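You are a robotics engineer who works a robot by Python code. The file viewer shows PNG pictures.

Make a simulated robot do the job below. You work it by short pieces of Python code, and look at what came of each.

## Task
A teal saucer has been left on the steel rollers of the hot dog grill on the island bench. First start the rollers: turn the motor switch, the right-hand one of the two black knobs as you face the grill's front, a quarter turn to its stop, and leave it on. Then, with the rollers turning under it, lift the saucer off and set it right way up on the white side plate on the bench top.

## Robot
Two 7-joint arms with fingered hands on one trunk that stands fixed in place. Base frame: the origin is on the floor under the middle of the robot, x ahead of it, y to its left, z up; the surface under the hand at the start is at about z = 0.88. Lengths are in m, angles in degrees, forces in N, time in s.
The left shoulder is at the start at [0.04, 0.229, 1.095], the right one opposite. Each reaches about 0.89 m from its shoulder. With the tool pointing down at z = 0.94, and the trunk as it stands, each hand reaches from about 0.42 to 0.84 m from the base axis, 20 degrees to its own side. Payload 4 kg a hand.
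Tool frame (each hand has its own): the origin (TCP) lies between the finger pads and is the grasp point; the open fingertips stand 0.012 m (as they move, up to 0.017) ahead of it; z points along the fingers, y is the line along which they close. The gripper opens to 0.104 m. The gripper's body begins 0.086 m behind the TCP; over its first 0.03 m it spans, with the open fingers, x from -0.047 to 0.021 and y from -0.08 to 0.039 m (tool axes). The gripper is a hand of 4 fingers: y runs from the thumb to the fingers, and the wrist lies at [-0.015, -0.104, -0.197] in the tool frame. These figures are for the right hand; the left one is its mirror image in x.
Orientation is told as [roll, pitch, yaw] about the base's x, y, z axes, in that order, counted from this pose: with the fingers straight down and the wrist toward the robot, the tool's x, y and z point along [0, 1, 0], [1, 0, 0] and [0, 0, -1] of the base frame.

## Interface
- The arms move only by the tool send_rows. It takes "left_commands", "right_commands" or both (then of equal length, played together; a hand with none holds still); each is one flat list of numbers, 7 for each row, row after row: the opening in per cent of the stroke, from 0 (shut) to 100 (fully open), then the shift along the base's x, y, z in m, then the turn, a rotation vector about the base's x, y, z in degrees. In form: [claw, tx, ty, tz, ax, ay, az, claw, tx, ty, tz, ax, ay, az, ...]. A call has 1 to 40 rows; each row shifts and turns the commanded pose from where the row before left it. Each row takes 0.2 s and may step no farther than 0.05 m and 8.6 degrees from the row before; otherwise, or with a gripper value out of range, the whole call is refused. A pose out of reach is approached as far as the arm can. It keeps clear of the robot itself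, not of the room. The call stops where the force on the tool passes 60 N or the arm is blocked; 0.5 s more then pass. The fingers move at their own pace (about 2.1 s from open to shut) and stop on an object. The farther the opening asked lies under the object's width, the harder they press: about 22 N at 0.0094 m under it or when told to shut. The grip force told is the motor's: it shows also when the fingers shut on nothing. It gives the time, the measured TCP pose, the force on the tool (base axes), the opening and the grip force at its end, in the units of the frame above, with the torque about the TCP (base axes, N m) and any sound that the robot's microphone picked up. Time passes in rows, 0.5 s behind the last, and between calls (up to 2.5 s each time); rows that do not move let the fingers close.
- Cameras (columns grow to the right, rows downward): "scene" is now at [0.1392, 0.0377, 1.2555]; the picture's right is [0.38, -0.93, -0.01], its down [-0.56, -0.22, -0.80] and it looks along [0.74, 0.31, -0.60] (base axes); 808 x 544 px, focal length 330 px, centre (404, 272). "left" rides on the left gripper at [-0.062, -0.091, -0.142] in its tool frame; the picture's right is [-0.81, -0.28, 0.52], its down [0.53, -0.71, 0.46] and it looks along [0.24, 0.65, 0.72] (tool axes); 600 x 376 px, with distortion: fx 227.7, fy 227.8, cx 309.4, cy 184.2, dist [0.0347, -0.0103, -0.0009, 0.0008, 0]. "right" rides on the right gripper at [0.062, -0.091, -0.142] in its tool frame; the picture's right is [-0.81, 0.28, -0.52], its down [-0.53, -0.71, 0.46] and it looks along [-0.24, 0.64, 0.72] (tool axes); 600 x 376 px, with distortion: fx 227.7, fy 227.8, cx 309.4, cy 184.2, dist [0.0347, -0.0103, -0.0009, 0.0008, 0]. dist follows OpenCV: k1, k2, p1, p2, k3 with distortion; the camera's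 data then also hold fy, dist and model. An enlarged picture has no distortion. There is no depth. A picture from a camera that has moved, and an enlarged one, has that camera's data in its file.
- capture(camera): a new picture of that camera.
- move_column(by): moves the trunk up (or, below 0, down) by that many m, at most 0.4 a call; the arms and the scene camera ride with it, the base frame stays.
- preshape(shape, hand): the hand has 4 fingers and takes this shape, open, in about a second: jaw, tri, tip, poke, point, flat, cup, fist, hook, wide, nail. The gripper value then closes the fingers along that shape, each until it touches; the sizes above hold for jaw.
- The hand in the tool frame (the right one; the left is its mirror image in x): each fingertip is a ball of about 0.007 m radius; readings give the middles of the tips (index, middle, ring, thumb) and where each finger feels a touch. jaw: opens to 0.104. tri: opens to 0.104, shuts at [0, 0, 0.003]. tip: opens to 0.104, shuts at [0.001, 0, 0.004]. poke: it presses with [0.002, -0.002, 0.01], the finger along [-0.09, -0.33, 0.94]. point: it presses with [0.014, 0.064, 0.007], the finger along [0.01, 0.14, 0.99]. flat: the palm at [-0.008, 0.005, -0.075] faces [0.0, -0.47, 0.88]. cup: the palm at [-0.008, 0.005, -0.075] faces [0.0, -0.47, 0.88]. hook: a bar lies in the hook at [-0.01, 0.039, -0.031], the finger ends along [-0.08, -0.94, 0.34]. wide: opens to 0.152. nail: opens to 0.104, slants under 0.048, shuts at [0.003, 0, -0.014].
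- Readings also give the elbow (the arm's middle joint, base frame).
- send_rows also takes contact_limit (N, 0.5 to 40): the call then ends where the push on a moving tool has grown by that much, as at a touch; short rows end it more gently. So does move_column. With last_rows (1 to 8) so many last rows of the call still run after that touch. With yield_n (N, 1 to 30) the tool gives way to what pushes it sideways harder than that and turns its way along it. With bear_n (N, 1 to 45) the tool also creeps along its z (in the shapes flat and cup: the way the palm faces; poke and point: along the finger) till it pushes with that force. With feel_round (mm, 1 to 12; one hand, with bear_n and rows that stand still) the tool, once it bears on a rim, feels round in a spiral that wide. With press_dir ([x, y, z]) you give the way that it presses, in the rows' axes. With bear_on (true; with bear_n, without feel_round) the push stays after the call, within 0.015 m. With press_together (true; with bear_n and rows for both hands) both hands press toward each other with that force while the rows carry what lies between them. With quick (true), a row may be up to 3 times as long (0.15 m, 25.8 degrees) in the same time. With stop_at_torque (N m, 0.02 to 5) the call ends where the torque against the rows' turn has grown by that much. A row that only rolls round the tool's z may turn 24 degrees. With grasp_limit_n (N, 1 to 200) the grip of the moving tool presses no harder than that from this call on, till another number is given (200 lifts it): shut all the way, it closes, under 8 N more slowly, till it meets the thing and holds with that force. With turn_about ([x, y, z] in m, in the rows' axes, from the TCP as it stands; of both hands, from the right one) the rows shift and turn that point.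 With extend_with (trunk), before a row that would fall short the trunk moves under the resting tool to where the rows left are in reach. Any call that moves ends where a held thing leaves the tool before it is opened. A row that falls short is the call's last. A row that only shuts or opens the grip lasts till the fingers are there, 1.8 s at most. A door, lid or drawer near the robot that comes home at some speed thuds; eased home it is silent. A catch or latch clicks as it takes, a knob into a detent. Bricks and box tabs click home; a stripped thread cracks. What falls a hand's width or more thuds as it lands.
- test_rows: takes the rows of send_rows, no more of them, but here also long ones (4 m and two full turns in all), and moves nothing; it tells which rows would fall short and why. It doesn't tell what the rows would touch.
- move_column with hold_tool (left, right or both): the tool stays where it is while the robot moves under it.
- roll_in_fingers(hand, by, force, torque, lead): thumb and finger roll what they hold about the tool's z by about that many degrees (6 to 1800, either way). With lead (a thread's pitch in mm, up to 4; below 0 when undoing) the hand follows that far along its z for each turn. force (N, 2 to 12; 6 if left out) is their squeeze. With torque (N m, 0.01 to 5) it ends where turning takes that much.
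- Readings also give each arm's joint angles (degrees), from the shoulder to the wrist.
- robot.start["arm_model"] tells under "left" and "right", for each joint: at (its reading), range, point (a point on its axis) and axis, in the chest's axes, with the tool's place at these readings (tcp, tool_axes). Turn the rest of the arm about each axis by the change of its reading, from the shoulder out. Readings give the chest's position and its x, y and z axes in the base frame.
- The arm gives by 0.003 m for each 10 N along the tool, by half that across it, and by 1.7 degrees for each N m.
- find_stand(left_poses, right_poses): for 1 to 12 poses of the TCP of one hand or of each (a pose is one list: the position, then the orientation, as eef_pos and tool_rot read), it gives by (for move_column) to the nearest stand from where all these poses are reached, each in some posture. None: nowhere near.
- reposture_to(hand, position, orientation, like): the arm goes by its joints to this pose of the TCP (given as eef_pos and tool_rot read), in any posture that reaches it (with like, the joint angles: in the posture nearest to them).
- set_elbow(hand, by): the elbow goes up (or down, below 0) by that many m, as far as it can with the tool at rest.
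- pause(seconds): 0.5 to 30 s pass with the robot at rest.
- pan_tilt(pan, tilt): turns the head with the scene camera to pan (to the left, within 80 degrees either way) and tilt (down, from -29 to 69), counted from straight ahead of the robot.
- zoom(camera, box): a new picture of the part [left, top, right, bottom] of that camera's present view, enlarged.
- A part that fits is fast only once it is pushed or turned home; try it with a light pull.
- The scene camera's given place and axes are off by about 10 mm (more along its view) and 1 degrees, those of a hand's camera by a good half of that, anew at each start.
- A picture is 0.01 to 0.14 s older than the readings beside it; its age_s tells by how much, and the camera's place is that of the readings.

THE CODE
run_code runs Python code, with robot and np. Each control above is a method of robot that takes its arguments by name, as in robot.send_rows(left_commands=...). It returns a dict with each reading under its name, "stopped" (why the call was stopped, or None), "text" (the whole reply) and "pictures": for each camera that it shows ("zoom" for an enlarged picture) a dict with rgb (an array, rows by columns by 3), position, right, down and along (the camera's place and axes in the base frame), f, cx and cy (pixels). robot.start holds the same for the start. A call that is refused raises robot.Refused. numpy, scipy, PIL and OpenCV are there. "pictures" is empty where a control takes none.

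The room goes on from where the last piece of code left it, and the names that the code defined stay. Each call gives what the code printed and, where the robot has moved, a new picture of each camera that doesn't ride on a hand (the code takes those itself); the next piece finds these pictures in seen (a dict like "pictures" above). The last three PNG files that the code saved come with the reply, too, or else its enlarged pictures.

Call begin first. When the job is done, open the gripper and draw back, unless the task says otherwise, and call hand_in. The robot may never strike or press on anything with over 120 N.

Request:
begin()

```text
The code runs in /workdir/runs/start0.
t: 0.0
left_eef_pos: [0.3696, 0.4122, 1.1499]
left_tool_rot: [0.0, 0.0, 0.1]
left_wrist_force: [-0.4, -0.3, 0.0]
left_ft_torque: [0.0, -0.02, -0.01]
left_opening: 0.1037
left_grip_force: 0.1
left_shape: jaw
left_fingertips: [[-0.006, 0.0578, 0.0024], [0.011, 0.0585, 0.004], [0.0282, 0.0604, 0.0006], [-0.0005, -0.0588, 0.0024]]
left_joint angles: [10.0, 94.4, 38.9, 119.9, 98.8, -97.7, 32.9]
left_elbow: [0.0586, 0.5698, 1.1432]
right_eef_pos: [0.4508, 0.0478, 1.195]
right_tool_rot: [0.0, 0.1, -0.1]
right_wrist_force: [-0.9, 0.0, 0.0]
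right_ft_torque: [0.03, 0.0, 0.02]
right_opening: 0.1034
right_grip_force: 0.1
right_shape: jaw
right_fingertips: [[0.0063, 0.0581, 0.0032], [-0.0105, 0.0588, 0.0039], [-0.0279, 0.0588, 0.0003], [-0.0002, -0.0587, 0.0021]]
right_joint angles: [126.7, 11.7, -78.3, 94.6, -90.2, 101.6, -97.2]
right_elbow: [0.3149, -0.2688, 1.3048]
trunk travel left (down, up): [-0.3, 0.207]
chest position: [0.0145, 0.001, 1.0938]
chest axes: [[0.9999, 0.0, -0.0134], [0.0, 1.0, 0.0], [0.0134, 0.0, 0.9999]]
head pan, tilt: [22.2, 36.0]
at 0 s; pictures: scene
```

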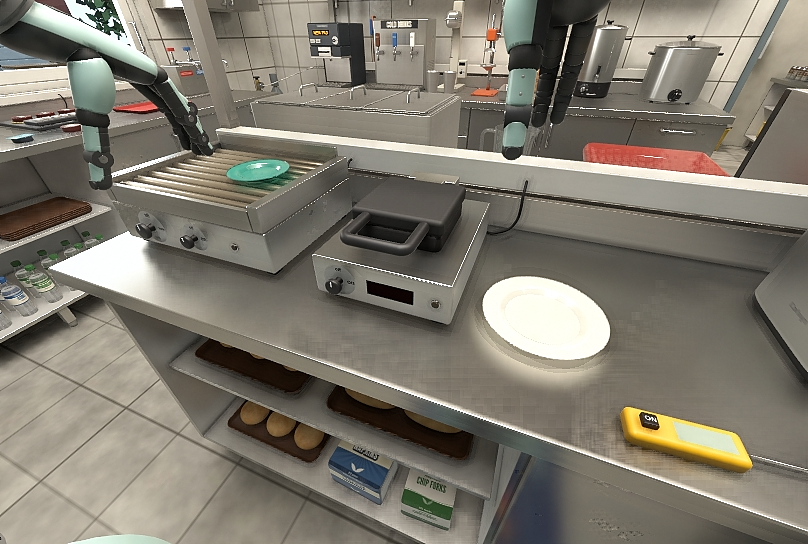

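```python
import numpy as np, cv2
from PIL import Image
print(robot.start.keys())
s=robot.start['pictures']['scene']
print({k:v for k,v in s.items() if k!='rgb'})
print(robot.start['arm_model'])
z=robot.zoom(camera='scene',box=[90,120,370,290])
Image.fromarray(z['pictures']['zoom']['rgb']).save('z1.png')
print(z['text'])
for c in ['left','right']:
    r=robot.capture(camera=c)
    Image.fromarray(r['pictures'][c]['rgb']).save(c+'.png')
    print({k:v for k,v in r['pictures'][c].items() if k!='rgb'})
```

```text
dict_keys(['stopped', 'text', 't', 'left_eef_pos', 'left_tool_rot', 'left_wrist_force', 'left_ft_torque', 'left_opening', 'left_grip_force', 'left_shape', 'left_fingertips', 'left_joint angles', 'left_elbow', 'right_eef_pos', 'right_tool_rot', 'right_wrist_force', 'right_ft_torque', 'right_opening', 'right_grip_force', 'right_shape', 'right_fingertips', 'right_joint angles', 'right_elbow', 'trunk travel left (down, up)', 'chest position', 'chest axes', 'head pan, tilt', 'pictures', 'arm_model'])
{'position': array([0.1392, 0.0377, 1.2555]), 'right': array([ 0.3777, -0.9259, -0.005 ]), 'down': array([-0.5554, -0.2222, -0.8013]), 'along': array([ 0.7409,  0.3054, -0.5982]), 'f': 330.0, 'cx': 404.0, 'cy': 272.0, 'age_s': 0.051}
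{'left': {'at': [10.0, 94.35, 38.93, 119.93, 98.81, -97.69, 32.88], 'range': [[-66.0, 170.0], [-23.0, 147.0], [-147.0, 147.0], [2.0, 144.0], [-164.0, 164.0], [-115.0, 115.0], [-172.0, 172.0]], 'point': [[0.0254, 0.1579, 0.0007], [0.0254, 0.2289, 0.0007], [0.0239, 0.3319, 0.0084], [0.0402, 0.5709, 0.0495], [0.107, 0.5421, 0.1259], [0.2288, 0.4265, 0.2593], [0.2631, 0.4266, 0.2163]], 'axis': [[0.0, -1.0, 0.0], [0.9824, 0.0, 0.1867], [0.0142, -0.9971, -0.0746], [0.7622, 0.059, -0.6447], [-0.568, 0.5389, -0.6221], [-0.4237, -0.8395, -0.3403], [-0.6232, -0.0024, 0.782]], 'slides': [False, False, False, False, False, False, False], 'tcp': [0.3386, 0.4121, 0.065], 'tool_axes': [[-0.001, 1.0, 0.0023], [0.9996, 0.0009, 0.0271], [0.0271, 0.0023, -0.9996]]}, 'right': {'at': [126.68, 11.67, -78.3, 94.59, -90.17, 101.62, -97.17], 'range': [[-66.0, 170.0], [-23.0, 147.0], [-147.0, 147.0], [2.0, 144.0], [-164.0, 164.0], [-115.0, 115.0], [-172.0, 172.0]], 'point': [[0.0254, -0.158, 0.0007], [0.0254, -0.2289, 0.0007], [0.1057, -0.2499, 0.0622], [0.2943, -0.2695, 0.2144], [0.3151, -0.1752, 0.2566], [0.309, 0.0334, 0.3066], [0.3433, 0.0333, 0.2636]], 'axis': [[0.0, -1.0, 0.0], [0.608, 0.0, -0.794], [0.7775, -0.2023, 0.5954], [-0.6279, -0.1987, 0.7525], [-0.0284, 0.9721, 0.2329], [-0.7759, 0.1255, -0.6182], [0.623, -0.0016, -0.7823]], 'slides': [False, False, False, False, False, False, False], 'tcp': [0.4187, 0.0481, 0.1122], 'tool_axes': [[0.0015, 1.0, -0.0008], [0.9996, -0.0015, 0.0268], [0.0267, -0.0009, -0.9996]]}}
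2.89 times; it has an f, cx and cy of its own
{'position': array([0.2803, 0.3494, 1.2917]), 'right': array([-0.2743, -0.8103, -0.518 ]), 'down': array([-0.7137,  0.5325, -0.455 ]), 'along': array([ 0.6445,  0.2449, -0.7243]), 'f': 227.7, 'cx': 309.4, 'cy': 184.2, 'fy': 227.8, 'dist': array([ 0.0347, -0.0103, -0.0009,  0.0008,  0.    ]), 'model': 'radial', 'age_s': 0.026}
{'position': array([0.3605, 0.1105, 1.3371]), 'right': array([ 0.2735, -0.8107,  0.5177]), 'down': array([-0.7138, -0.5318, -0.4557]), 'along': array([ 0.6447, -0.2449, -0.7241]), 'f': 227.7, 'cx': 309.4, 'cy': 184.2, 'fy': 227.8, 'dist': array([ 0.0347, -0.0103, -0.0009,  0.0008,  0.    ]), 'model': 'radial', 'age_s': 0.027}
at 0 s; pictures: z1.png, left.png, right.png
```

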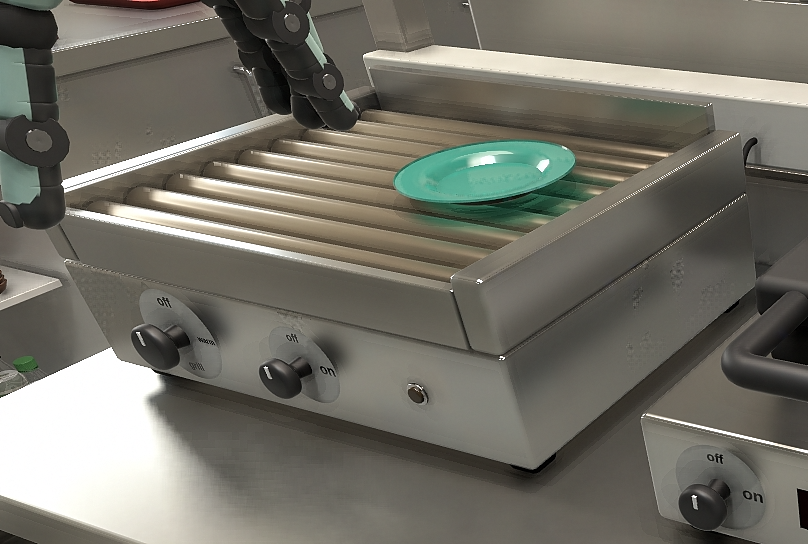

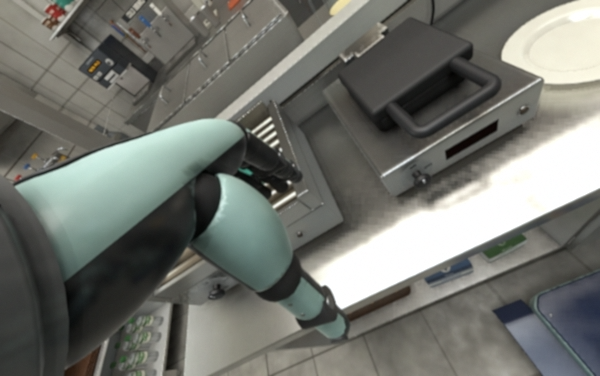

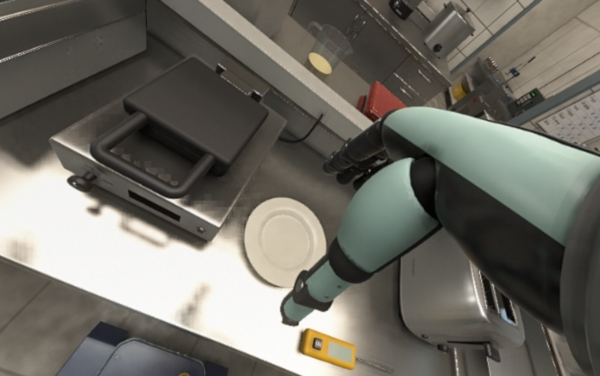

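```python
from scipy.spatial.transform import Rotation as Rot
def ray(p,u,v):
    if 'dist' in p and p.get('dist') is not None:
        K=np.array([[p['f'],0,p['cx']],[0,p.get('fy',p['f']),p['cy']],[0,0,1]])
        x,y=cv2.undistortPoints(np.array([[[u,v]]],float),K,np.array(p['dist'])).ravel()
    else:
        x=(u-p['cx'])/p['f']; y=(v-p['cy'])/p['f']
    d=np.array(p['right'])*x+np.array(p['down'])*y+np.array(p['along'])
    return np.array(p['position']),d/np.linalg.norm(d)
def onz(p,u,v,z):
    o,d=ray(p,u,v); return o+d*(z-o[2])/d[2]
def proj(p,X):
    X=np.atleast_2d(X)-p['position']
    c=np.stack([X@p['right'],X@p['down'],X@p['along']],1)
    if 'dist' in p and p.get('dist') is not None:
        K=np.array([[p['f'],0,p['cx']],[0,p.get('fy',p['f']),p['cy']],[0,0,1]])
        return cv2.projectPoints(c,np.zeros(3),np.zeros(3),K,np.array(p['dist']))[0][:,0]
    return np.stack([p['cx']+p['f']*c[:,0]/c[:,2],p['cy']+p['f']*c[:,1]/c[:,2]],1)
def tri(*obs):
    A=np.zeros((3,3));b=np.zeros(3);R=[]
    for p,u,v in obs:
        o,d=ray(p,u,v);M=np.eye(3)-np.outer(d,d);A+=M;b+=M@o;R.append((o,M))
    X=np.linalg.solve(A,b)
    return X,[round(float(np.linalg.norm(M@(X-o))),4) for o,M in R]
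np.set_printoptions(precision=4,suppress=True)
def save(p,name): Image.fromarray(p['rgb']).save(name)
S0=robot.start['pictures']['scene']
for n,(u,v) in dict(bench_corner=(51,268),bench_edge=(400,398),bench_edge2=(800,540),plate=(546,320),foot=(275,276),footL=(147,247),therm=(685,440)).items():
    print(n,onz(S0,u,v,0.88))
Z1=z['pictures']['zoom']
Zk=robot.zoom(camera='scene',box=[120,190,255,280])['pictures']['zoom'];save(Zk,'a.png')
Zs=robot.zoom(camera='scene',box=[200,130,335,220])['pictures']['zoom'];save(Zs,'b.png')
Zp=robot.zoom(camera='scene',box=[460,260,640,381])['pictures']['zoom'];save(Zp,'c.png')
```

```text
bench_corner [0.3605 0.8739 0.88  ]
bench_edge [0.3569 0.134  0.88  ]
bench_edge2 [ 0.3615 -0.2574  0.88  ]
plate [ 0.5701 -0.0279  0.88  ]
foot [0.5027 0.4496 0.88  ]
footL [0.4832 0.7719 0.88  ]
therm [ 0.429  -0.1838  0.88  ]
at 0 s; pictures: a.png, b.png, c.png
```

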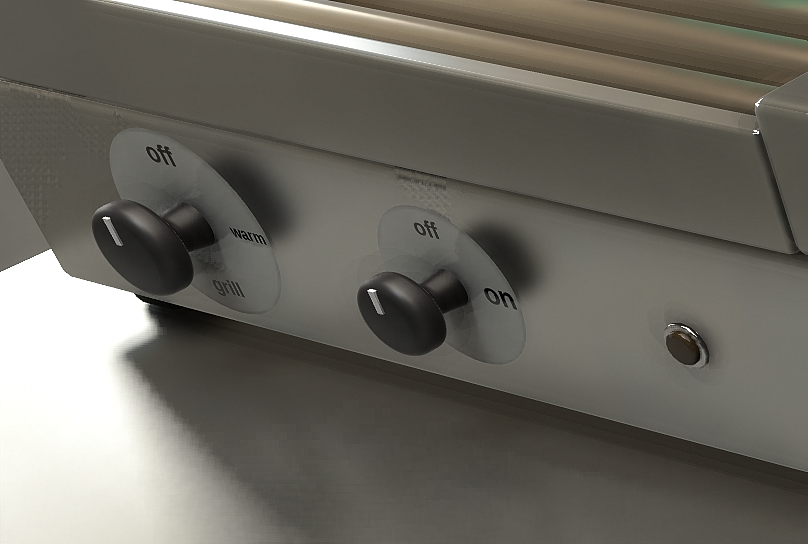

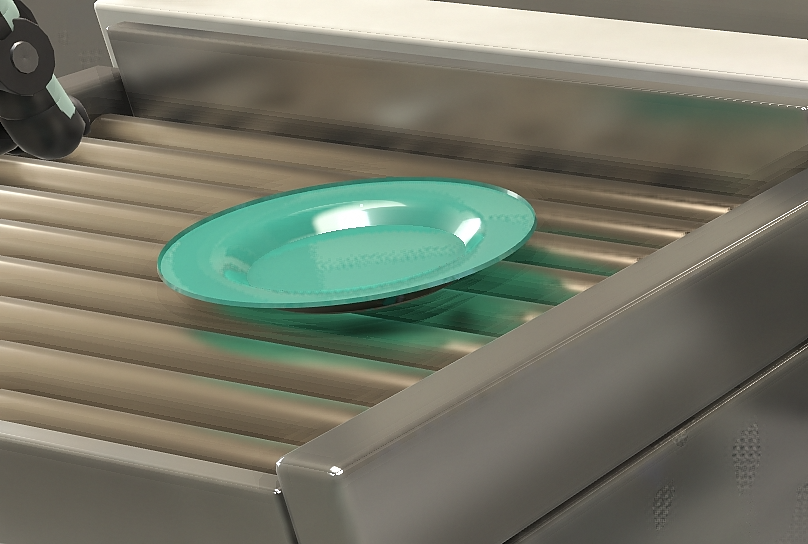

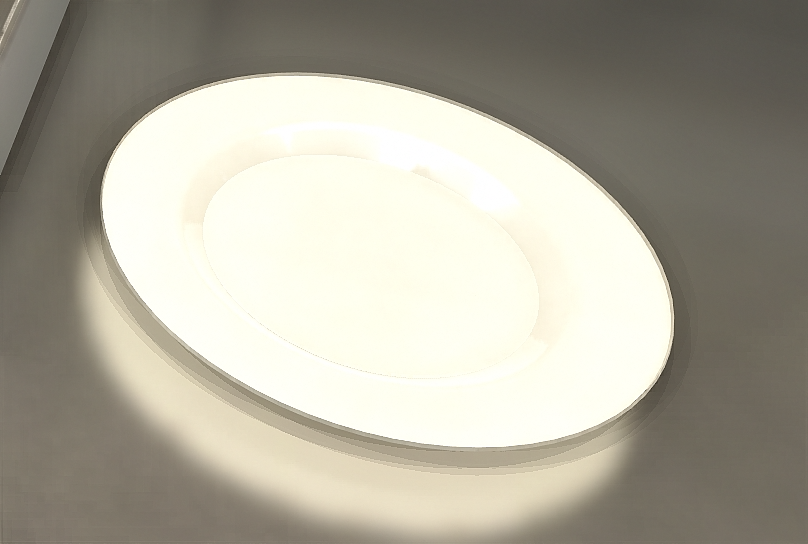

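```python
r=robot.move_column(by=0.18);print(r['text'])
r=robot.pan_tilt(pan=45,tilt=36);print(r['text'])
S1=robot.capture(camera='scene')['pictures']['scene'];save(S1,'a.png')
print({k:v for k,v in S1.items() if k!='rgb'})
```

```text
t: 2.8
left_eef_pos: [0.3699, 0.4112, 1.3282]
left_tool_rot: [0.1, 0.0, 0.1]
left_wrist_force: [0.4, -0.8, -0.4]
left_ft_torque: [0.0, 0.03, 0.0]
left_opening: 0.1037
left_grip_force: 0.1
left_shape: jaw
left_fingertips: [[-0.006, 0.0578, 0.0024], [0.011, 0.0585, 0.004], [0.0282, 0.0604, 0.0006], [-0.0005, -0.0588, 0.0024]]
left_joint angles: [9.9, 94.0, 39.4, 120.3, 98.7, -98.2, 33.0]
left_elbow: [0.055, 0.5713, 1.321]
right_eef_pos: [0.4513, 0.0475, 1.3738]
right_tool_rot: [0.0, 0.1, -0.1]
right_wrist_force: [-0.1, 0.3, 0.6]
right_ft_torque: [0.04, 0.03, 0.01]
right_opening: 0.1034
right_grip_force: 0.0
right_shape: jaw
right_fingertips: [[0.0063, 0.0581, 0.0032], [-0.0105, 0.0588, 0.0039], [-0.0279, 0.0588, 0.0003], [-0.0002, -0.0587, 0.0021]]
right_joint angles: [126.7, 11.7, -78.1, 94.9, -90.0, 101.9, -96.9]
right_elbow: [0.3114, -0.27, 1.4844]
trunk travel left (down, up): [-0.48, 0.027]
chest position: [0.0173, -0.0006, 1.2742]
chest axes: [[0.9999, 0.0, -0.0137], [0.0, 1.0, -0.0002], [0.0137, 0.0002, 0.9999]]
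head pan, tilt: [22.2, 36.0]
t: 4.1
left_eef_pos: [0.3709, 0.4131, 1.3292]
left_tool_rot: [0.1, 0.0, 0.1]
left_wrist_force: [0.5, 0.1, 0.4]
left_ft_torque: [0.0, 0.01, 0.01]
left_opening: 0.1037
left_grip_force: 0.2
left_shape: jaw
left_fingertips: [[-0.006, 0.0578, 0.0024], [0.011, 0.0585, 0.004], [0.0282, 0.0604, 0.0006], [-0.0005, -0.0588, 0.0024]]
left_joint angles: [10.0, 94.1, 39.4, 120.2, 98.8, -98.2, 33.0]
left_elbow: [0.055, 0.5713, 1.321]
right_eef_pos: [0.4511, 0.0474, 1.3743]
right_tool_rot: [0.0, 0.1, -0.1]
right_wrist_force: [-0.9, 0.1, -0.2]
right_ft_torque: [0.03, 0.0, -0.01]
right_opening: 0.1034
right_grip_force: 0.0
right_shape: jaw
right_fingertips: [[0.0063, 0.0581, 0.0032], [-0.0105, 0.0588, 0.0039], [-0.0279, 0.0588, 0.0003], [-0.0002, -0.0587, 0.0021]]
right_joint angles: [126.8, 11.7, -78.1, 94.8, -90.0, 101.9, -97.0]
right_elbow: [0.31, -0.2707, 1.485]
trunk travel left (down, up): [-0.48, 0.027]
chest position: [0.017, -0.0007, 1.2742]
chest axes: [[0.9999, 0.0, -0.0134], [0.0, 1.0, -0.0001], [0.0134, 0.0001, 0.9999]]
head pan, tilt: [44.9, 36.0]
{'position': array([0.1199, 0.0706, 1.4352]), 'right': array([ 0.7063, -0.7078, -0.0094]), 'down': array([-0.4271, -0.4156, -0.803 ]), 'along': array([ 0.5645,  0.5712, -0.5959]), 'f': 330.0, 'cx': 404.0, 'cy': 272.0, 'age_s': 0.039}
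at 4 s; pictures: scene, a.png
```

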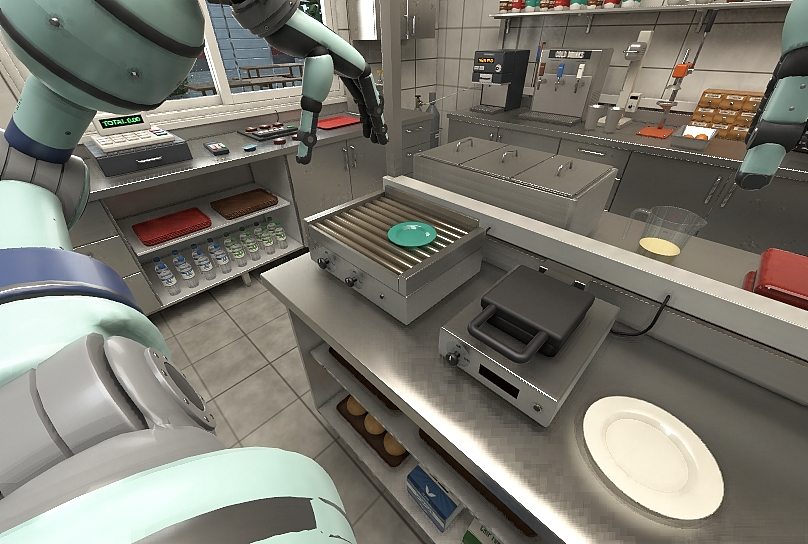

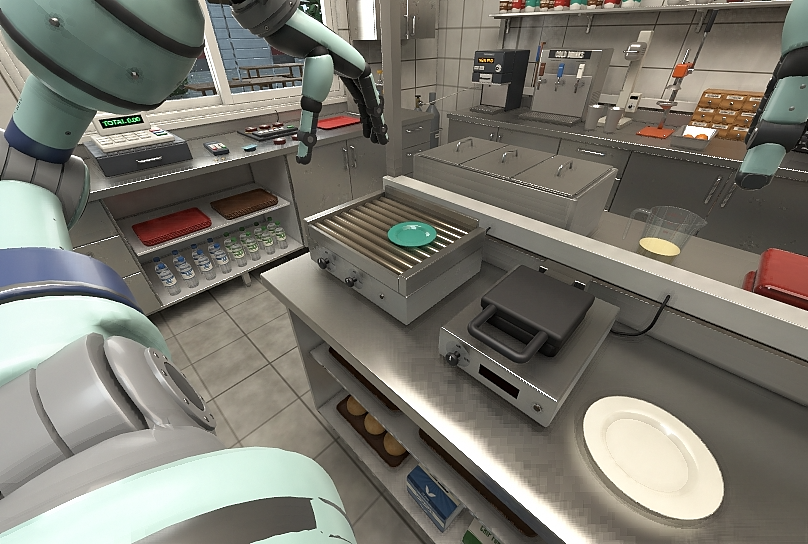

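```python
Z2=robot.zoom(camera='scene',box=[280,175,510,330])['pictures']['zoom'];save(Z2,'a.png')
Zk2=robot.zoom(camera='scene',box=[295,230,430,321])['pictures']['zoom'];save(Zk2,'b.png')
Zs2=robot.zoom(camera='scene',box=[345,190,480,281])['pictures']['zoom'];save(Zs2,'c.png')
```

```text
at 4 s; pictures: a.png, b.png, c.png
```

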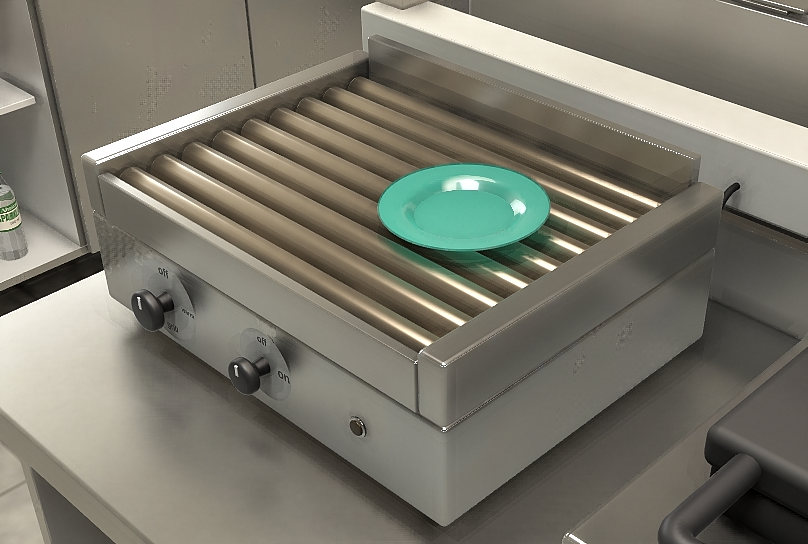

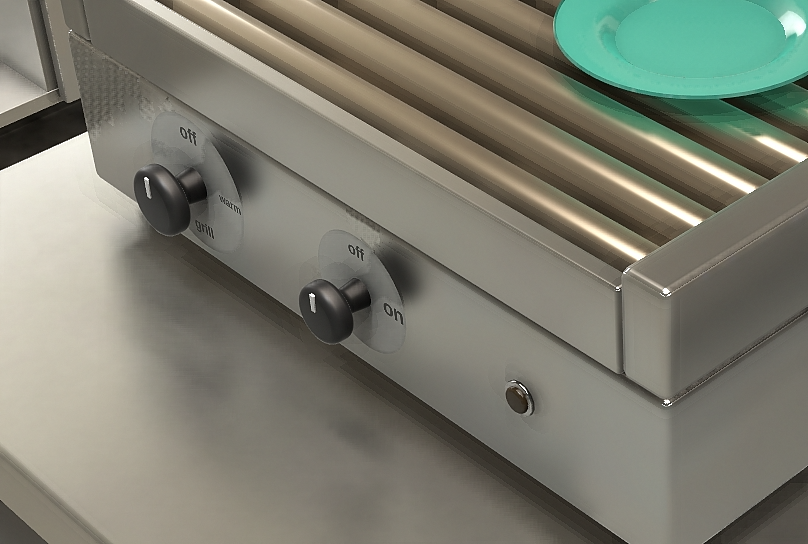

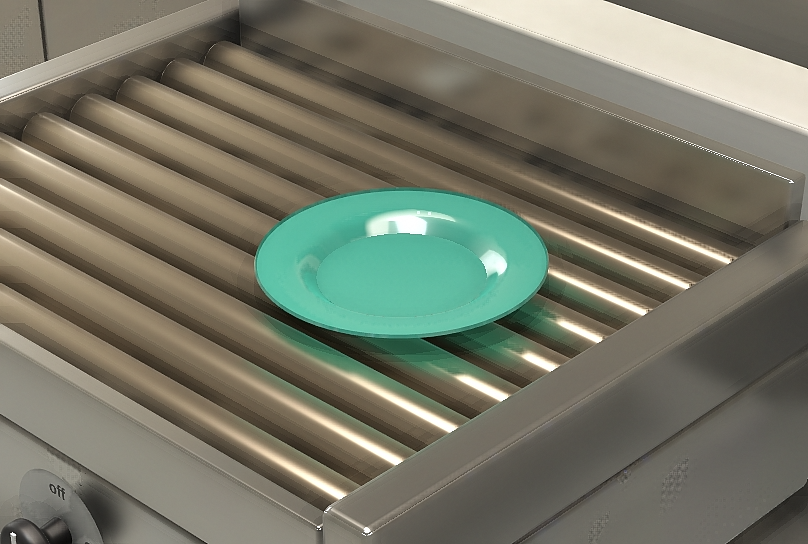

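```python
F=dict(mark=[(Zk,375,300),(Zk2,312,301)],heatmark=[(Zk,112,231),(Zk2,147,186)],lamp=[(Zk,683,346),(Zk2,517,399)],off=[(Zk,426,229),(Zk2,356,252)],on=[(Zk,499,297),(Zk2,393,314)],
 offH=[(Zk,161,155),(Zk2,188,134)],corner=[(Zs,336,471),(Zs2,367,531)],back=[(Zs,803,109),(Zs2,793,182)],frontwall=[(Zs,277,491),(Zs2,319,527)],
 fl=[(Z1,502,358),(Z2,443,429)],bench=[(S0,51,268),(S1,260,275)],backL=[(Zs,108,26),(Z2,369,38)])
for k,o in F.items(): print(k,*tri(*o))
from scipy.optimize import least_squares
def teal_contour(p):
    hsv=cv2.cvtColor(p['rgb'],cv2.COLOR_RGB2HSV)
    m=((hsv[...,0]>70)&(hsv[...,0]<95)&(hsv[...,1]>90)&(hsv[...,2]>105)).astype(np.uint8)
    m=cv2.morphologyEx(m,cv2.MORPH_OPEN,np.ones((3,3)))
    cs,_=cv2.findContours(m,cv2.RETR_EXTERNAL,cv2.CHAIN_APPROX_NONE)
    c=max(cs,key=cv2.contourArea)
    return c[:,0].astype(float)
def fitcirc(obs,x0):
    rays=[]
    for p,pts in obs:
        for u,v in pts: rays.append(np.concatenate(ray(p,u,v)))
    rays=np.array(rays);o=rays[:,:3];d=rays[:,3:]
    def res(x):
        P=o+d*((x[2]-o[:,2])/d[:,2])[:,None]
        return np.linalg.norm(P[:,:2]-x[:2],axis=1)-x[3]
    s=least_squares(res,x0,loss='soft_l1',f_scale=0.0005)
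    return s.x,np.median(np.abs(res(s.x)))
c1=[(158,265),(175,236),(230,207),(300,188),(400,177),(480,182),(520,195),(536,215),(525,240),(480,266),(400,292),(300,306),(220,303),(175,288)]
c2=[(255,265),(270,232),(320,201),(400,187),(470,195),(525,222),(548,260),(535,293),(480,325),(400,337),(330,330),(275,303)]
print(fitcirc([(Zs,c1),(Zs2,c2)],[0.6,0.55,1.03,0.06]))
for zz in [1.0,1.02,1.04]:
    for p,c in [(Zs,c1),(Zs2,c2)]:
        P=np.array([onz(p,u,v,zz) for u,v in c])
        A=np.c_[2*P[:,:2],np.ones(len(P))];s=np.linalg.lstsq(A,(P[:,:2]**2).sum(1),rcond=None)[0]
        print(zz,s[:2],np.sqrt(s[2]+s[0]**2+s[1]**2))
cp0=[(101,205),(120,145),(200,90),(310,72),(450,97),(580,165),(650,240),(674,320),(650,390),(580,435),(490,448),(350,425),(220,358),(130,275)]
cp1=[(583,425),(592,403),(620,396),(660,407),(700,441),(720,472),(724,495),(712,515),(685,520),(645,506),(605,475),(588,447)]
print(fitcirc([(Zp,cp0),(S1,cp1)],[0.55,0,0.9,0.09]))
```

```text
mark [0.4726 0.6247 0.936 ] [0.0019, 0.0019]
heatmark [0.472  0.7448 0.936 ] [0.0019, 0.0019]
lamp [0.4951 0.524  0.9296] [0.0018, 0.0018]
off [0.4961 0.6232 0.9493] [0.0019, 0.0019]
on [0.4948 0.6    0.9302] [0.0019, 0.0019]
offH [0.4968 0.7448 0.9521] [0.002, 0.002]
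corner [0.504  0.4503 1.0173] [0.0017, 0.0017]
back [0.7898 0.4761 1.0342] [0.0008, 0.0008]
frontwall [0.5022 0.4726 1.0081] [0.0017, 0.0017]
fl [0.5034 0.4502 0.9675] [0.002, 0.002]
bench [0.3627 0.8987 0.8688] [0.0042, 0.0042]
backL [0.781  0.8172 1.0351] [0.002, 0.002]
(array([0.6409, 0.565 , 1.0228, 0.0619]), np.float64(0.0010702125812199932))
1.0 [0.6913 0.6157] 0.06775357817090512
1.0 [0.6682 0.5936] 0.06502465667499611
1.02 [0.6481 0.5704] 0.062449971269071286
1.02 [0.643  0.5696] 0.062036391202800065
1.04 [0.6048 0.5252] 0.05714636436724241
1.04 [0.6178 0.5455] 0.05904812573060262
(array([ 0.5644, -0.0202,  0.9003,  0.0922]), np.float64(0.0010055694547392996))
at 4 s; pictures: none, as the robot has not moved
```

```python
R0=np.array([[0,1,0],[1,0,0],[0,0,-1.]]).T
def rpy2R(rpy): return Rot.from_euler('xyz',rpy,degrees=True).as_matrix()@R0
def R2rpy(R): return Rot.from_matrix(R@R0.T).as_euler('xyz',degrees=True)
def rv(v): return Rot.from_rotvec(np.array(v,float),degrees=True).as_matrix()
AM=robot.start['arm_model']
def fk(q,hand='left',chest=None):
    m=AM[hand];R=np.eye(3);t=np.zeros(3);pts=[]
    for i in range(7):
        a=np.array(m['axis'][i]);a=a/np.linalg.norm(a);p=np.array(m['point'][i])
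        pts.append(R@p+t)
        Ri=rv(a*(q[i]-m['at'][i]));ti=p-Ri@p
        t=R@ti+t;R=R@Ri
    tcp=R@np.array(m['tcp'])+t;Rt=R@np.array(m['tool_axes']).T
    cp,ca=chest
    ca=np.array(ca).T
    return ca@tcp+cp,ca@Rt,np.array(pts)@ca.T+cp
last=r
def chest(r=None,dz=0):
    r=r or last
    return np.array(r['chest position'])+[0,0,dz],r['chest axes']
print(fk(r['left_joint angles'],'left',chest()),r['left_eef_pos'])
def ik(p,R,q0,ch,hand='left',w=0.00002):
    rng=np.array(AM[hand]['range'])
    def res(q):
        P,Rt,_=fk(q,hand,ch)
        return np.r_[P-p,0.2*Rot.from_matrix(Rt@R.T).as_rotvec(),w*(q-q0)]
    s=least_squares(res,np.clip(q0,rng[:,0]+2.1,rng[:,1]-2.1),bounds=(rng[:,0]+2,rng[:,1]-2))
    return s.x,np.linalg.norm(res(s.x)[:6])
def knobR(phi,tilt):
    # closing axis +Y at phi=0, z along +X tilted down
    y=np.array([0,1.,0]);zz=np.array([np.cos(np.radians(tilt)),0,-np.sin(np.radians(tilt))]);x=np.cross(y,zz)
    return rv([phi,0,0])@np.c_[x,y,zz]
K=np.array([0.479,0.624,0.929])
for tilt in [0,20,35]:
    poses=[list(K)+list(R2rpy(knobR(ph,tilt))) for ph in [-60,-30,0,35]]
    print(tilt,robot.find_stand(left_poses=poses)['text'])
for x in [0.57,0.64,0.72]:
    for yaw in [0,45,90,-90]:
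        print(x,yaw,robot.find_stand(left_poses=[[x,0.567,1.02,0,0,yaw]])['text'])
```

```text
(array([0.3543, 0.4113, 1.3349]), array([[-0.0013,  0.9999,  0.0142],
       [ 1.    ,  0.0012,  0.0042],
       [ 0.0042,  0.0143, -0.9998]]), array([[0.0424, 0.1572, 1.2745],
       [0.0424, 0.2282, 1.2745],
       [0.0411, 0.3312, 1.2818],
       [0.0579, 0.5704, 1.3218],
       [0.125 , 0.5413, 1.3978],
       [0.247 , 0.4253, 1.5307],
       [0.2808, 0.4255, 1.4872]])) [0.3709, 0.4131, 1.3292]
0 by: -0.1
20 by: 0.0
35 by: -0.1
0.57 0 by: 0.0
0.57 45 by: 0.0
0.57 90 by: 0.0
0.57 -90 by: None
0.64 0 by: 0.0
0.64 45 by: 0.0
0.64 90 by: None
0.64 -90 by: None
0.72 0 by: None
0.72 45 by: None
0.72 90 by: None
0.72 -90 by: None
at 4 s; pictures: scene
```

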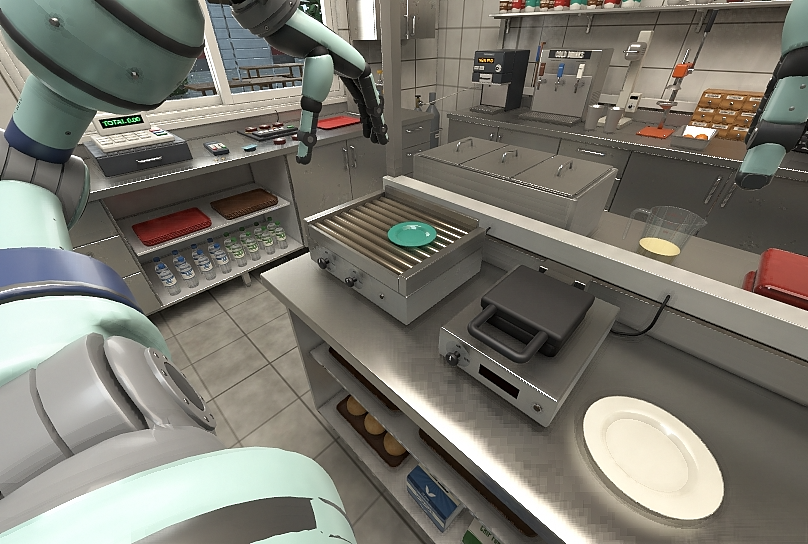

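```python
def show(r,h='left'):
    global last
    last=r
    print('t',r['t'],'stop',r['stopped'],'pos',r[h+'_eef_pos'],'rot',r[h+'_tool_rot'],'F',r[h+'_wrist_force'],'T',r[h+'_ft_torque'],'open',r[h+'_opening'],'grip',r[h+'_grip_force'])
    ex=[l for l in r['text'].split('\n') if not l.startswith(('t:','left_eef','left_tool','left_wrist','left_ft','left_opening','left_grip','left_shape','left_elbow','right_','trunk travel','chest','head pan'))]
    print('   ','\n    '.join(ex))
r=robot.preshape(shape='wide',hand='left');show(r)
W=robot.zoom(camera='scene',box=[230,0,470,190])['pictures']['zoom'];save(W,'a.png')
for o in [90,80,70]:
    r=robot.send_rows(left_commands=[o,0,0,0,0,0,0]*2);show(r)
    if o==80:
        W=robot.zoom(camera='scene',box=[230,0,470,190])['pictures']['zoom'];save(W,'b.png')
r=robot.preshape(shape='tip',hand='left');show(r)
for o in [50,30]:
    r=robot.send_rows(left_commands=[o,0,0,0,0,0,0]*2);show(r)
W=robot.zoom(camera='scene',box=[230,0,470,190])['pictures']['zoom'];save(W,'c.png')
```

```text
t 5.0 stop None pos [0.3709, 0.413, 1.3294] rot [0.1, 0.0, 0.1] F [0.1, -0.4, 0.8] T [0.01, 0.02, -0.01] open 0.1509 grip 0.1
    left_fingertips: [[-0.0057, 0.0814, -0.0146], [0.0113, 0.0829, -0.013], [0.0278, 0.0808, -0.0151], [-0.0011, -0.083, -0.0142]]
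    left_joint angles: [10.0, 94.1, 39.4, 120.1, 98.8, -98.2, 33.0]
t 7.2 stop None pos [0.3658, 0.4135, 1.3306] rot [0.1, 0.0, 0.1] F [0.1, 0.6, 1.1] T [0.02, 0.03, -0.02] open 0.1389 grip 0.1
    left_mean force: [-0.04, 0.02, 0.1]
    left_fingertips: [[-0.0061, 0.075, -0.0081], [0.0104, 0.0746, -0.0057], [0.028, 0.0764, -0.0103], [0.0005, -0.0759, -0.0089]]
    left_joint angles: [10.3, 93.9, 39.6, 120.1, 99.0, -98.8, 32.9]
    left joints allow a turn about the tool's z of: [150.0, -140.0]
t 8.7 stop None pos [0.366, 0.4134, 1.3306] rot [0.1, 0.0, 0.1] F [0.7, -0.3, 0.1] T [-0.01, 0.01, -0.02] open 0.1237 grip 0.1
    left_mean force: [0.0, -0.04, 0.11]
    left_fingertips: [[-0.0056, 0.067, -0.0038], [0.0108, 0.0693, -0.0006], [0.0267, 0.068, -0.0051], [0.0001, -0.0673, -0.0034]]
    left_joint angles: [10.3, 93.9, 39.6, 120.1, 99.0, -98.8, 32.9]
    left joints allow a turn about the tool's z of: [150.0, -140.0]
t 10.2 stop None pos [0.366, 0.4134, 1.3306] rot [0.1, 0.0, 0.1] F [0.0, -0.4, 0.9] T [0.01, 0.0, -0.02] open 0.1052 grip 0.1
    left_mean force: [-0.05, 0.04, -0.03]
    left_fingertips: [[-0.0068, 0.0563, 0.0028], [0.0112, 0.0599, 0.0028], [0.0264, 0.0613, -0.0008], [0.0001, -0.0604, 0.0007]]
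    left_joint angles: [10.3, 93.9, 39.6, 120.1, 99.0, -98.8, 32.9]
    left joints allow a turn about the tool's z of: [150.0, -140.0]
t 11.1 stop None pos [0.3659, 0.4134, 1.3306] rot [0.1, 0.0, 0.1] F [-0.3, 1.0, 0.5] T [0.02, -0.02, -0.03] open 0.0934 grip 0.0
    left_fingertips: [[-0.0007, 0.0577, 0.0021], [0.0092, -0.0027, -0.0429], [0.0247, -0.0085, -0.0502], [-0.0001, -0.0585, 0.002]]
    left_joint angles: [10.3, 93.9, 39.6, 120.1, 99.0, -98.8, 32.9]
t 13.3 stop None pos [0.366, 0.4134, 1.3306] rot [0.1, 0.0, 0.1] F [-0.1, 0.3, 0.2] T [0.02, 0.06, 0.04] open 0.0513 grip 0.1
    left_mean force: [0.02, -0.07, 0.05]
    left_fingertips: [[-0.0002, 0.0338, 0.003], [0.0091, -0.003, -0.0474], [0.0246, -0.0071, -0.0546], [0.0006, -0.0348, 0.0026]]
    left_joint angles: [10.3, 93.9, 39.6, 120.1, 99.0, -98.8, 32.9]
    left joints allow a turn about the tool's z of: [150.0, -140.0]
t 14.8 stop None pos [0.366, 0.4134, 1.3306] rot [0.1, 0.0, 0.1] F [0.5, 0.0, -1.0] T [0.0, -0.03, -0.03] open 0.0284 grip 0.0
    left_mean force: [-0.07, 0.09, -0.05]
    left_fingertips: [[-0.0005, 0.0221, 0.0036], [0.0091, -0.003, -0.0474], [0.0246, -0.0071, -0.0546], [0.0001, -0.0229, 0.0029]]
    left_joint angles: [10.3, 93.9, 39.6, 120.1, 99.0, -98.8, 32.9]
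    left joints allow a turn about the tool's z of: [150.0, -140.0]
at 15 s; pictures: scene, a.png, b.png, c.png
```

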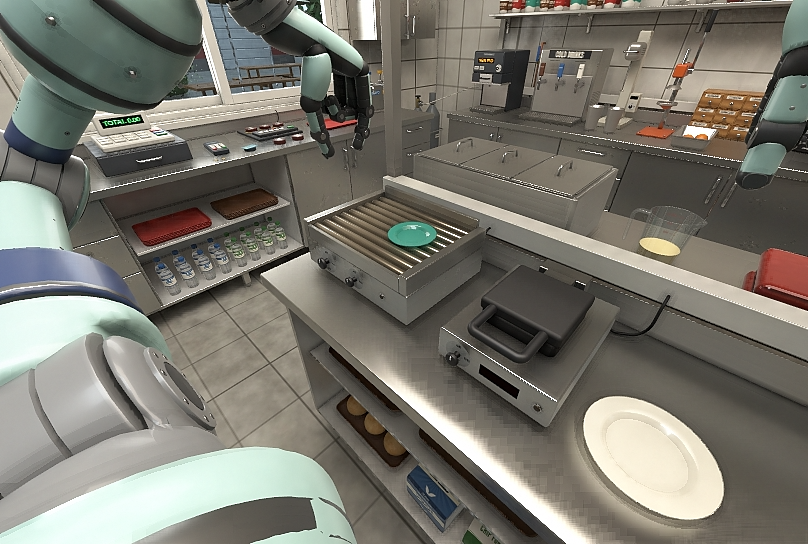

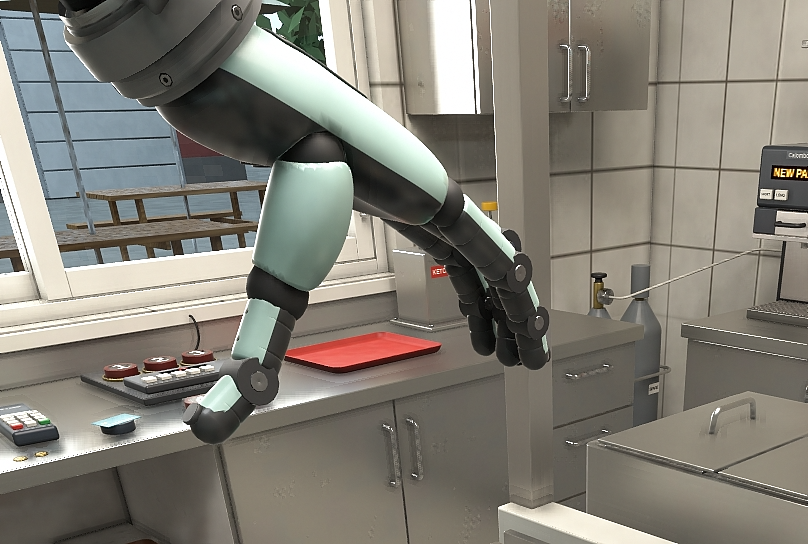

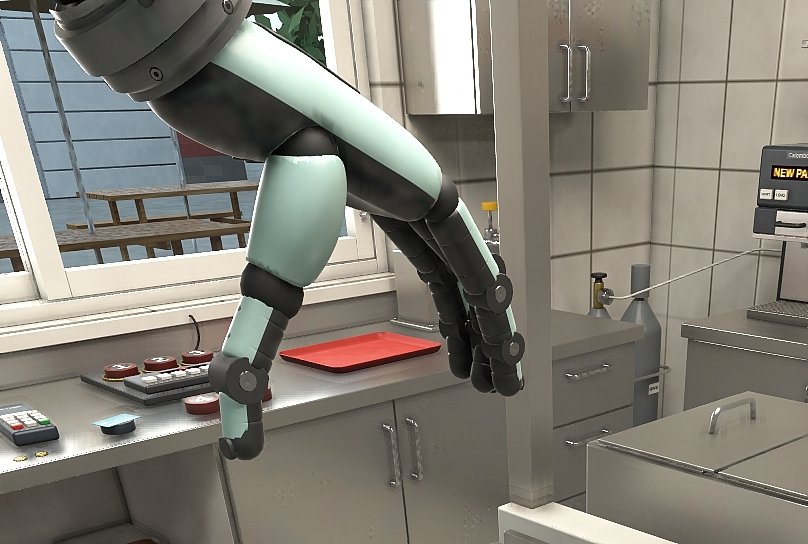

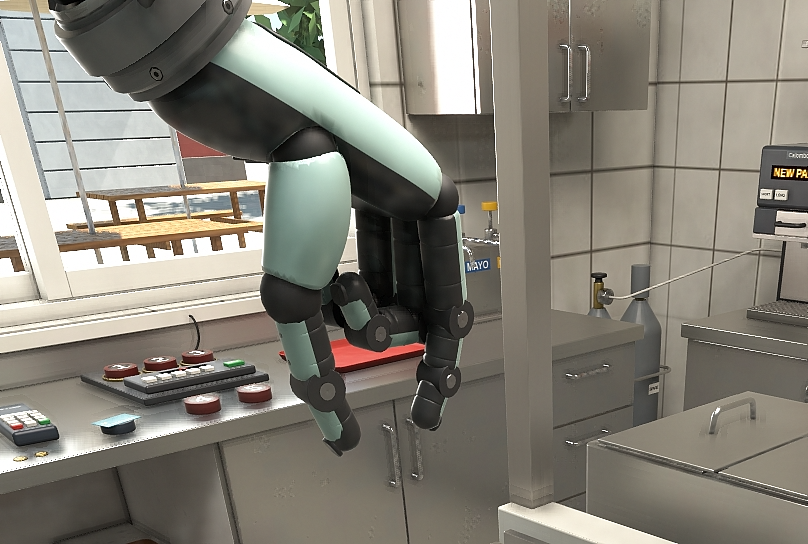

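```python
_fk=fk
def fk(q,hand='left',chest=None):
    P,R,pts=_fk(q,hand,chest)
    return P+R@np.array([0,0.016,0.005]),R,pts
print(fk(last['left_joint angles'],'left',chest())[0],last['left_eef_pos'])
q0=np.array(last['left_joint angles'])
rngs=np.array(AM['left']['range'])
def ikm(p,R,q0,ch):
    # prefers mid-range joints
    def res(q):
        P,Rt,_=fk(q,'left',ch)
        m=np.minimum(q-rngs[:,0],rngs[:,1]-q)
        return np.r_[P-p,0.2*Rot.from_matrix(Rt@R.T).as_rotvec(),0.000005*(q-q0),0.00005*np.maximum(0,20-m)]
    s=least_squares(res,np.clip(q0,rngs[:,0]+2.1,rngs[:,1]-2.1),bounds=(rngs[:,0]+2,rngs[:,1]-2),max_nfev=60)
    return s.x,np.linalg.norm(res(s.x)[:6])
np.set_printoptions(precision=3,suppress=True,linewidth=160)
for dz in [0,-0.1,-0.18]:
    ch=chest(dz=dz)
    for tilt in [20,35]:
        q=q0
        for ph in [-90,-55,-10,35]:
            q,e=ikm(K,knobR(ph,tilt),q,ch)
            pts=fk(q,'left',ch)[2]
            print(dz,tilt,ph,q.round(),round(e,4),'elb',pts[3],'wr',pts[5])
```

```text
[0.368  0.4123 1.3313] [0.366, 0.4134, 1.3306]
0 20 -90 [ -7.  44.  35.  76.  85. -67. 118.] 0.0 elb [0.037 0.48  1.038] wr [0.284 0.679 1.049]
0 20 -55 [-14.  39.  34.  95.  54. -53. 118.] 0.0 elb [0.003 0.458 1.02 ] wr [0.284 0.6   1.059]
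0 20 -10 [-12.  23.  32. 102.   7. -36. 106.] 0.0 elb [0.002 0.375 0.964] wr [0.284 0.515 1.004]
0 20 35 [ -1.   4.  44.  89. -18.   7.  73.] 0.0 elb [0.056 0.275 0.932] wr [0.284 0.494 0.905]
0 35 -90 [  2.  53.  25.  58.  97. -77.  98.] 0.0 elb [0.076 0.51  1.077] wr [0.305 0.728 1.049]
0 35 -55 [-13.  50.  30.  86.  68. -61. 106.] 0.0 elb [0.021 0.5   1.062] wr [0.305 0.64  1.087]
0 35 -10 [-14.  36.  26. 104.  12. -53. 109.] 0.0 elb [0.002 0.443 1.006] wr [0.305 0.523 1.052]
0 35 35 [-14.  29.  14.  97. -58. -40. 132.] 0.0 elb [-0.003  0.4    0.978] wr [0.305 0.466 0.945]
-0.1 20 -90 [ -5.  47.  43.  85.  82. -78. 130.] 0.0 elb [0.044 0.495 0.954] wr [0.284 0.679 1.049]
-0.1 20 -55 [-13.  45.  41. 103.  55. -66. 126.] 0.0 elb [0.012 0.485 0.945] wr [0.284 0.6   1.059]
-0.1 20 -10 [-16.  35.  33. 114.  11. -51. 117.] 0.0 elb [-0.008  0.441  0.907] wr [0.284 0.515 1.004]
-0.1 20 35 [ -8.  14.  36. 105. -31. -14.  96.] 0.0 elb [0.021 0.327 0.844] wr [0.284 0.494 0.905]
-0.1 35 -90 [ -5.  60.  30.  69. 102. -79. 111.] 0.0 elb [0.056 0.535 1.015] wr [0.305 0.728 1.049]
-0.1 35 -55 [-17.  58.  37.  94.  72. -68. 115.] 0.0 elb [0.018 0.53  1.008] wr [0.305 0.64  1.087]
-0.1 35 -10 [-20.  52.  30. 113.  21. -63. 120.] 0.0 elb [-0.003  0.509  0.977] wr [0.305 0.523 1.052]
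-0.1 35 35 [-20.  46.  13. 112. -38. -56. 126.] 0.0 elb [-0.012  0.48   0.943] wr [0.305 0.466 0.945]
-0.18 20 -90 [ -3.  53.  45.  89.  83. -83. 138.] 0.0 elb [0.055 0.516 0.903] wr [0.284 0.679 1.049]
-0.18 20 -55 [-11.  52.  44. 106.  59. -74. 131.] 0.0 elb [0.025 0.513 0.899] wr [0.284 0.6   1.059]
-0.18 20 -10 [-19.  47.  36. 120.  17. -60. 124.] 0.0 elb [-0.005  0.492  0.876] wr [0.284 0.515 1.004]
-0.18 20 35 [-17.  34.  29. 115. -33. -34. 116.] 0.0 elb [-0.015  0.432  0.821] wr [0.284 0.494 0.905]
-0.18 35 -90 [ -5.  66.  35.  73. 104. -83. 119.] 0.0 elb [0.056 0.549 0.967] wr [0.305 0.728 1.049]
-0.18 35 -55 [-15.  64.  43.  96.  75. -76. 119.] 0.0 elb [0.03  0.547 0.96 ] wr [0.305 0.64  1.087]
-0.18 35 -10 [-23.  61.  38. 117.  31. -70. 122.] 0.0 elb [0.006 0.54  0.949] wr [0.305 0.523 1.052]
-0.18 35 35 [-30.  65.  19. 120. -24. -68. 132.] 0.0 elb [-0.002  0.544  0.96 ] wr [0.305 0.466 0.945]
at 15 s; pictures: none, as the robot has not moved
```

```python
def saucR(yaw,tilt=0,tiltx=0):
    # tilt about closing axis (tool y), tiltx about tool x
    return rpy2R([0,0,yaw])@rv([0,tilt,0])@rv([tiltx,0,0])
for dz in [0,-0.1,-0.2]:
    ch=chest(dz=dz)
    print('dz',dz)
    for x in [0.56,0.64,0.72]:
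        for yaw,tl in [(0,0),(30,0),(60,0),(60,-10),(60,-20),(90,0),(90,-15),(90,-30)]:
            R=saucR(yaw,tl)
            q,e=ikm(np.array([x,0.567,1.02]),R,q0,ch)
            print(x,yaw,tl,R[:,2],q.round(),round(e,4))
```

```text
dz 0
0.56 0 0 [ 0.  0. -1.] [ 25.  62.  -4.  83.  63. -71.  -5.] 0.0
0.56 30 0 [ 0.  0. -1.] [ 26.  60.  -8.  92.  41. -79.  34.] 0.0
0.56 60 0 [ 0.  0. -1.] [ 37.  56. -20.  90.  26. -96.  64.] 0.0
0.56 60 -10 [ 0.15  -0.087 -0.985] [ 27.  56.  -9.  95.  28. -89.  67.] 0.0
0.56 60 -20 [ 0.296 -0.171 -0.94 ] [ 17.  57.   0.  98.  32. -80.  71.] 0.0
0.56 90 0 [ 0.  0. -1.] [  69.   59.  -67.   78.   43. -102.  102.] 0.0
0.56 90 -15 [ 0.259 -0.    -0.966] [ 44.  60. -36.  91.  29. -99. 106.] 0.0
0.56 90 -30 [ 0.5   -0.    -0.866] [ 21.  49.  -5. 101.  11. -93. 102.] 0.0
0.64 0 0 [ 0.  0. -1.] [ 47.  50. -13.  62.  54. -73. -14.] 0.0
0.64 30 0 [ 0.  0. -1.] [ 45.  49. -17.  72.  33. -77.  26.] 0.0
0.64 60 0 [ 0.  0. -1.] [ 51.  43. -24.  68.  16. -90.  56.] 0.0
0.64 60 -10 [ 0.15  -0.087 -0.985] [ 44.  46. -17.  75.  21. -85.  60.] 0.0
0.64 60 -20 [ 0.296 -0.171 -0.94 ] [ 37.  47. -10.  80.  25. -78.  64.] 0.0
0.64 90 0 [ 0.  0. -1.] [ 67.  39. -46.  50.  20. -98.  85.] 0.0
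0.64 90 -15 [ 0.259 -0.    -0.966] [ 51.  41. -24.  69.   9. -96.  90.] 0.0
0.64 90 -30 [ 0.5   -0.    -0.866] [ 38.  41. -13.  82.   5. -87.  98.] 0.0
0.72 0 0 [ 0.  0. -1.] [ 76.  35. -18.  16.  45. -61. -33.] 0.0001
0.72 30 0 [ 0.  0. -1.] [ 64.  37. -23.  42.  27. -67.  17.] 0.0
0.72 60 0 [ 0.  0. -1.] [ 72.  30. -32.  30.  12. -73.  51.] 0.0
0.72 60 -10 [ 0.15  -0.087 -0.985] [ 63.  35. -24.  45.  15. -73.  54.] 0.0
0.72 60 -20 [ 0.296 -0.171 -0.94 ] [ 55.  38. -17.  54.  19. -69.  57.] 0.0
0.72 90 0 [ 0.  0. -1.] [ 81.  22. -43.  11.   9. -75.  80.] 0.0248
0.72 90 -15 [ 0.259 -0.    -0.966] [ 71.  28. -32.  31.   5. -78.  87.] 0.0
0.72 90 -30 [ 0.5   -0.    -0.866] [ 54.  33. -20.  56.   1. -76.  96.] 0.0
dz -0.1
0.56 0 0 [ 0.  0. -1.] [ 39.  64.  -6.  83.  64. -84.  -4.] 0.0
0.56 30 0 [ 0.  0. -1.] [ 41.  64. -14.  92.  47. -89.  33.] 0.0
0.56 60 0 [ 0.  0. -1.] [ 63.  66. -45.  90.  42. -99.  69.] 0.0
0.56 60 -10 [ 0.15  -0.087 -0.985] [ 44.  64. -20.  95.  39. -96.  68.] 0.0
0.56 60 -20 [ 0.296 -0.171 -0.94 ] [ 31.  62.  -3.  99.  38. -91.  69.] 0.0
0.56 90 0 [ 0.  0. -1.] [ 100.   61.  -97.   78.   59. -103.  103.] 0.0
0.56 90 -15 [ 0.259 -0.    -0.966] [  74.   68.  -63.   92.   44. -102.  109.] 0.0
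0.56 90 -30 [ 0.5   -0.    -0.866] [ 41.  66. -25. 103.  30. -98. 112.] 0.0
0.64 0 0 [ 0.  0. -1.] [ 60.  53. -20.  62.  57. -81. -11.] 0.0
0.64 30 0 [ 0.  0. -1.] [ 58.  52. -22.  72.  37. -87.  25.] 0.0
0.64 60 0 [ 0.  0. -1.] [ 67.  49. -37.  69.  27. -97.  56.] 0.0
0.64 60 -10 [ 0.15  -0.087 -0.985] [ 57.  49. -23.  75.  26. -94.  58.] 0.0
0.64 60 -20 [ 0.296 -0.171 -0.94 ] [ 50.  52. -16.  81.  31. -87.  64.] 0.0
0.64 90 0 [ 0.  0. -1.] [  87.   43.  -72.   50.   40. -101.   88.] 0.0
0.64 90 -15 [ 0.259 -0.    -0.966] [ 74.  52. -54.  70.  32. -99.  98.] 0.0
0.64 90 -30 [ 0.5   -0.    -0.866] [ 50.  47. -20.  84.  13. -96.  97.] 0.0
0.72 0 0 [ 0.  0. -1.] [ 86.  36. -21.  17.  42. -70. -30.] 0.0001
0.72 30 0 [ 0.  0. -1.] [ 75.  38. -28.  42.  29. -76.  16.] 0.0
0.72 60 0 [ 0.  0. -1.] [ 82.  30. -34.  30.  12. -81.  46.] 0.0
0.72 60 -10 [ 0.15  -0.087 -0.985] [ 74.  38. -34.  46.  23. -81.  54.] 0.0
0.72 60 -20 [ 0.296 -0.171 -0.94 ] [ 66.  41. -23.  56.  23. -78.  57.] 0.0
0.72 90 0 [ 0.  0. -1.] [ 91.  23. -64.  11.  28. -82.  76.] 0.024
0.72 90 -15 [ 0.259 -0.    -0.966] [ 79.  29. -33.  33.   6. -87.  82.] 0.0
0.72 90 -30 [ 0.5   -0.    -0.866] [ 63.  35. -22.  59.   4. -86.  91.] 0.0
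dz -0.2
0.56 0 0 [ 0.  0. -1.] [-31. 109.  37.  78. 105. -61.  -1.] 0.0
0.56 30 0 [ 0.  0. -1.] [-24. 115.  25.  87.  89. -62.  44.] 0.0
0.56 60 0 [ 0.  0. -1.] [-32. 124.  28.  85.  83. -75.  78.] 0.0
0.56 60 -10 [ 0.15  -0.087 -0.985] [-23. 121.  20.  90.  83. -66.  83.] 0.0
0.56 60 -20 [ 0.296 -0.171 -0.94 ] [-19. 111.  23.  95.  77. -64.  87.] 0.0
0.56 90 0 [ 0.  0. -1.] [-47. 130.  44.  73.  81. -95. 100.] 0.0
0.56 90 -15 [ 0.259 -0.    -0.966] [-36. 123.  34.  87.  77. -84. 115.] 0.0
0.56 90 -30 [ 0.5   -0.    -0.866] [  76.   72.  -53.  100.   42. -101.  112.] 0.0
0.64 0 0 [ 0.  0. -1.] [-47. 125.  37.  56. 125. -55. -12.] 0.0
0.64 30 0 [ 0.  0. -1.] [-45. 126.  39.  66.  96. -58.  37.] 0.0
0.64 60 0 [ 0.  0. -1.] [-50. 133.  42.  62.  86. -73.  70.] 0.0
0.64 60 -10 [ 0.15  -0.087 -0.985] [-46. 127.  40.  70.  85. -66.  76.] 0.0
0.64 60 -20 [ 0.296 -0.171 -0.94 ] [-38. 125.  29.  76.  88. -55.  83.] 0.0
0.64 90 0 [ 0.  0. -1.] [-62. 145.  47.  41.  87. -90.  87.] 0.0
0.64 90 -15 [ 0.259 -0.    -0.966] [-51. 135.  42.  65.  82. -80. 107.] 0.0
0.64 90 -30 [ 0.5   -0.    -0.866] [ 75.  56. -46.  81.  31. -99. 102.] 0.0
0.72 0 0 [ 0.  0. -1.] [-64. 144.  22.  22. 162. -58. -30.] 0.011
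0.72 30 0 [ 0.  0. -1.] [-63. 144.  40.  30. 118. -58.  18.] 0.0001
0.72 60 0 [ 0.  0. -1.] [-64. 145.  48.  36.  92. -68.  59.] 0.0142
0.72 60 -10 [ 0.15  -0.087 -0.985] [-62. 144.  41.  36. 102. -62.  61.] 0.0
0.72 60 -20 [ 0.296 -0.171 -0.94 ] [-56. 137.  38.  49. 101. -52.  70.] 0.0
0.72 90 0 [ 0.  0. -1.] [-64. 145.  50.  40.  83. -80.  89.] 0.049
0.72 90 -15 [ 0.259 -0.    -0.966] [-64. 145.  49.  40.  85. -74.  97.] 0.0154
0.72 90 -30 [ 0.5   -0.    -0.866] [ 80.  39. -37.  54.  15. -91.  91.] 0.0
at 15 s; pictures: none, as the robot has not moved
```

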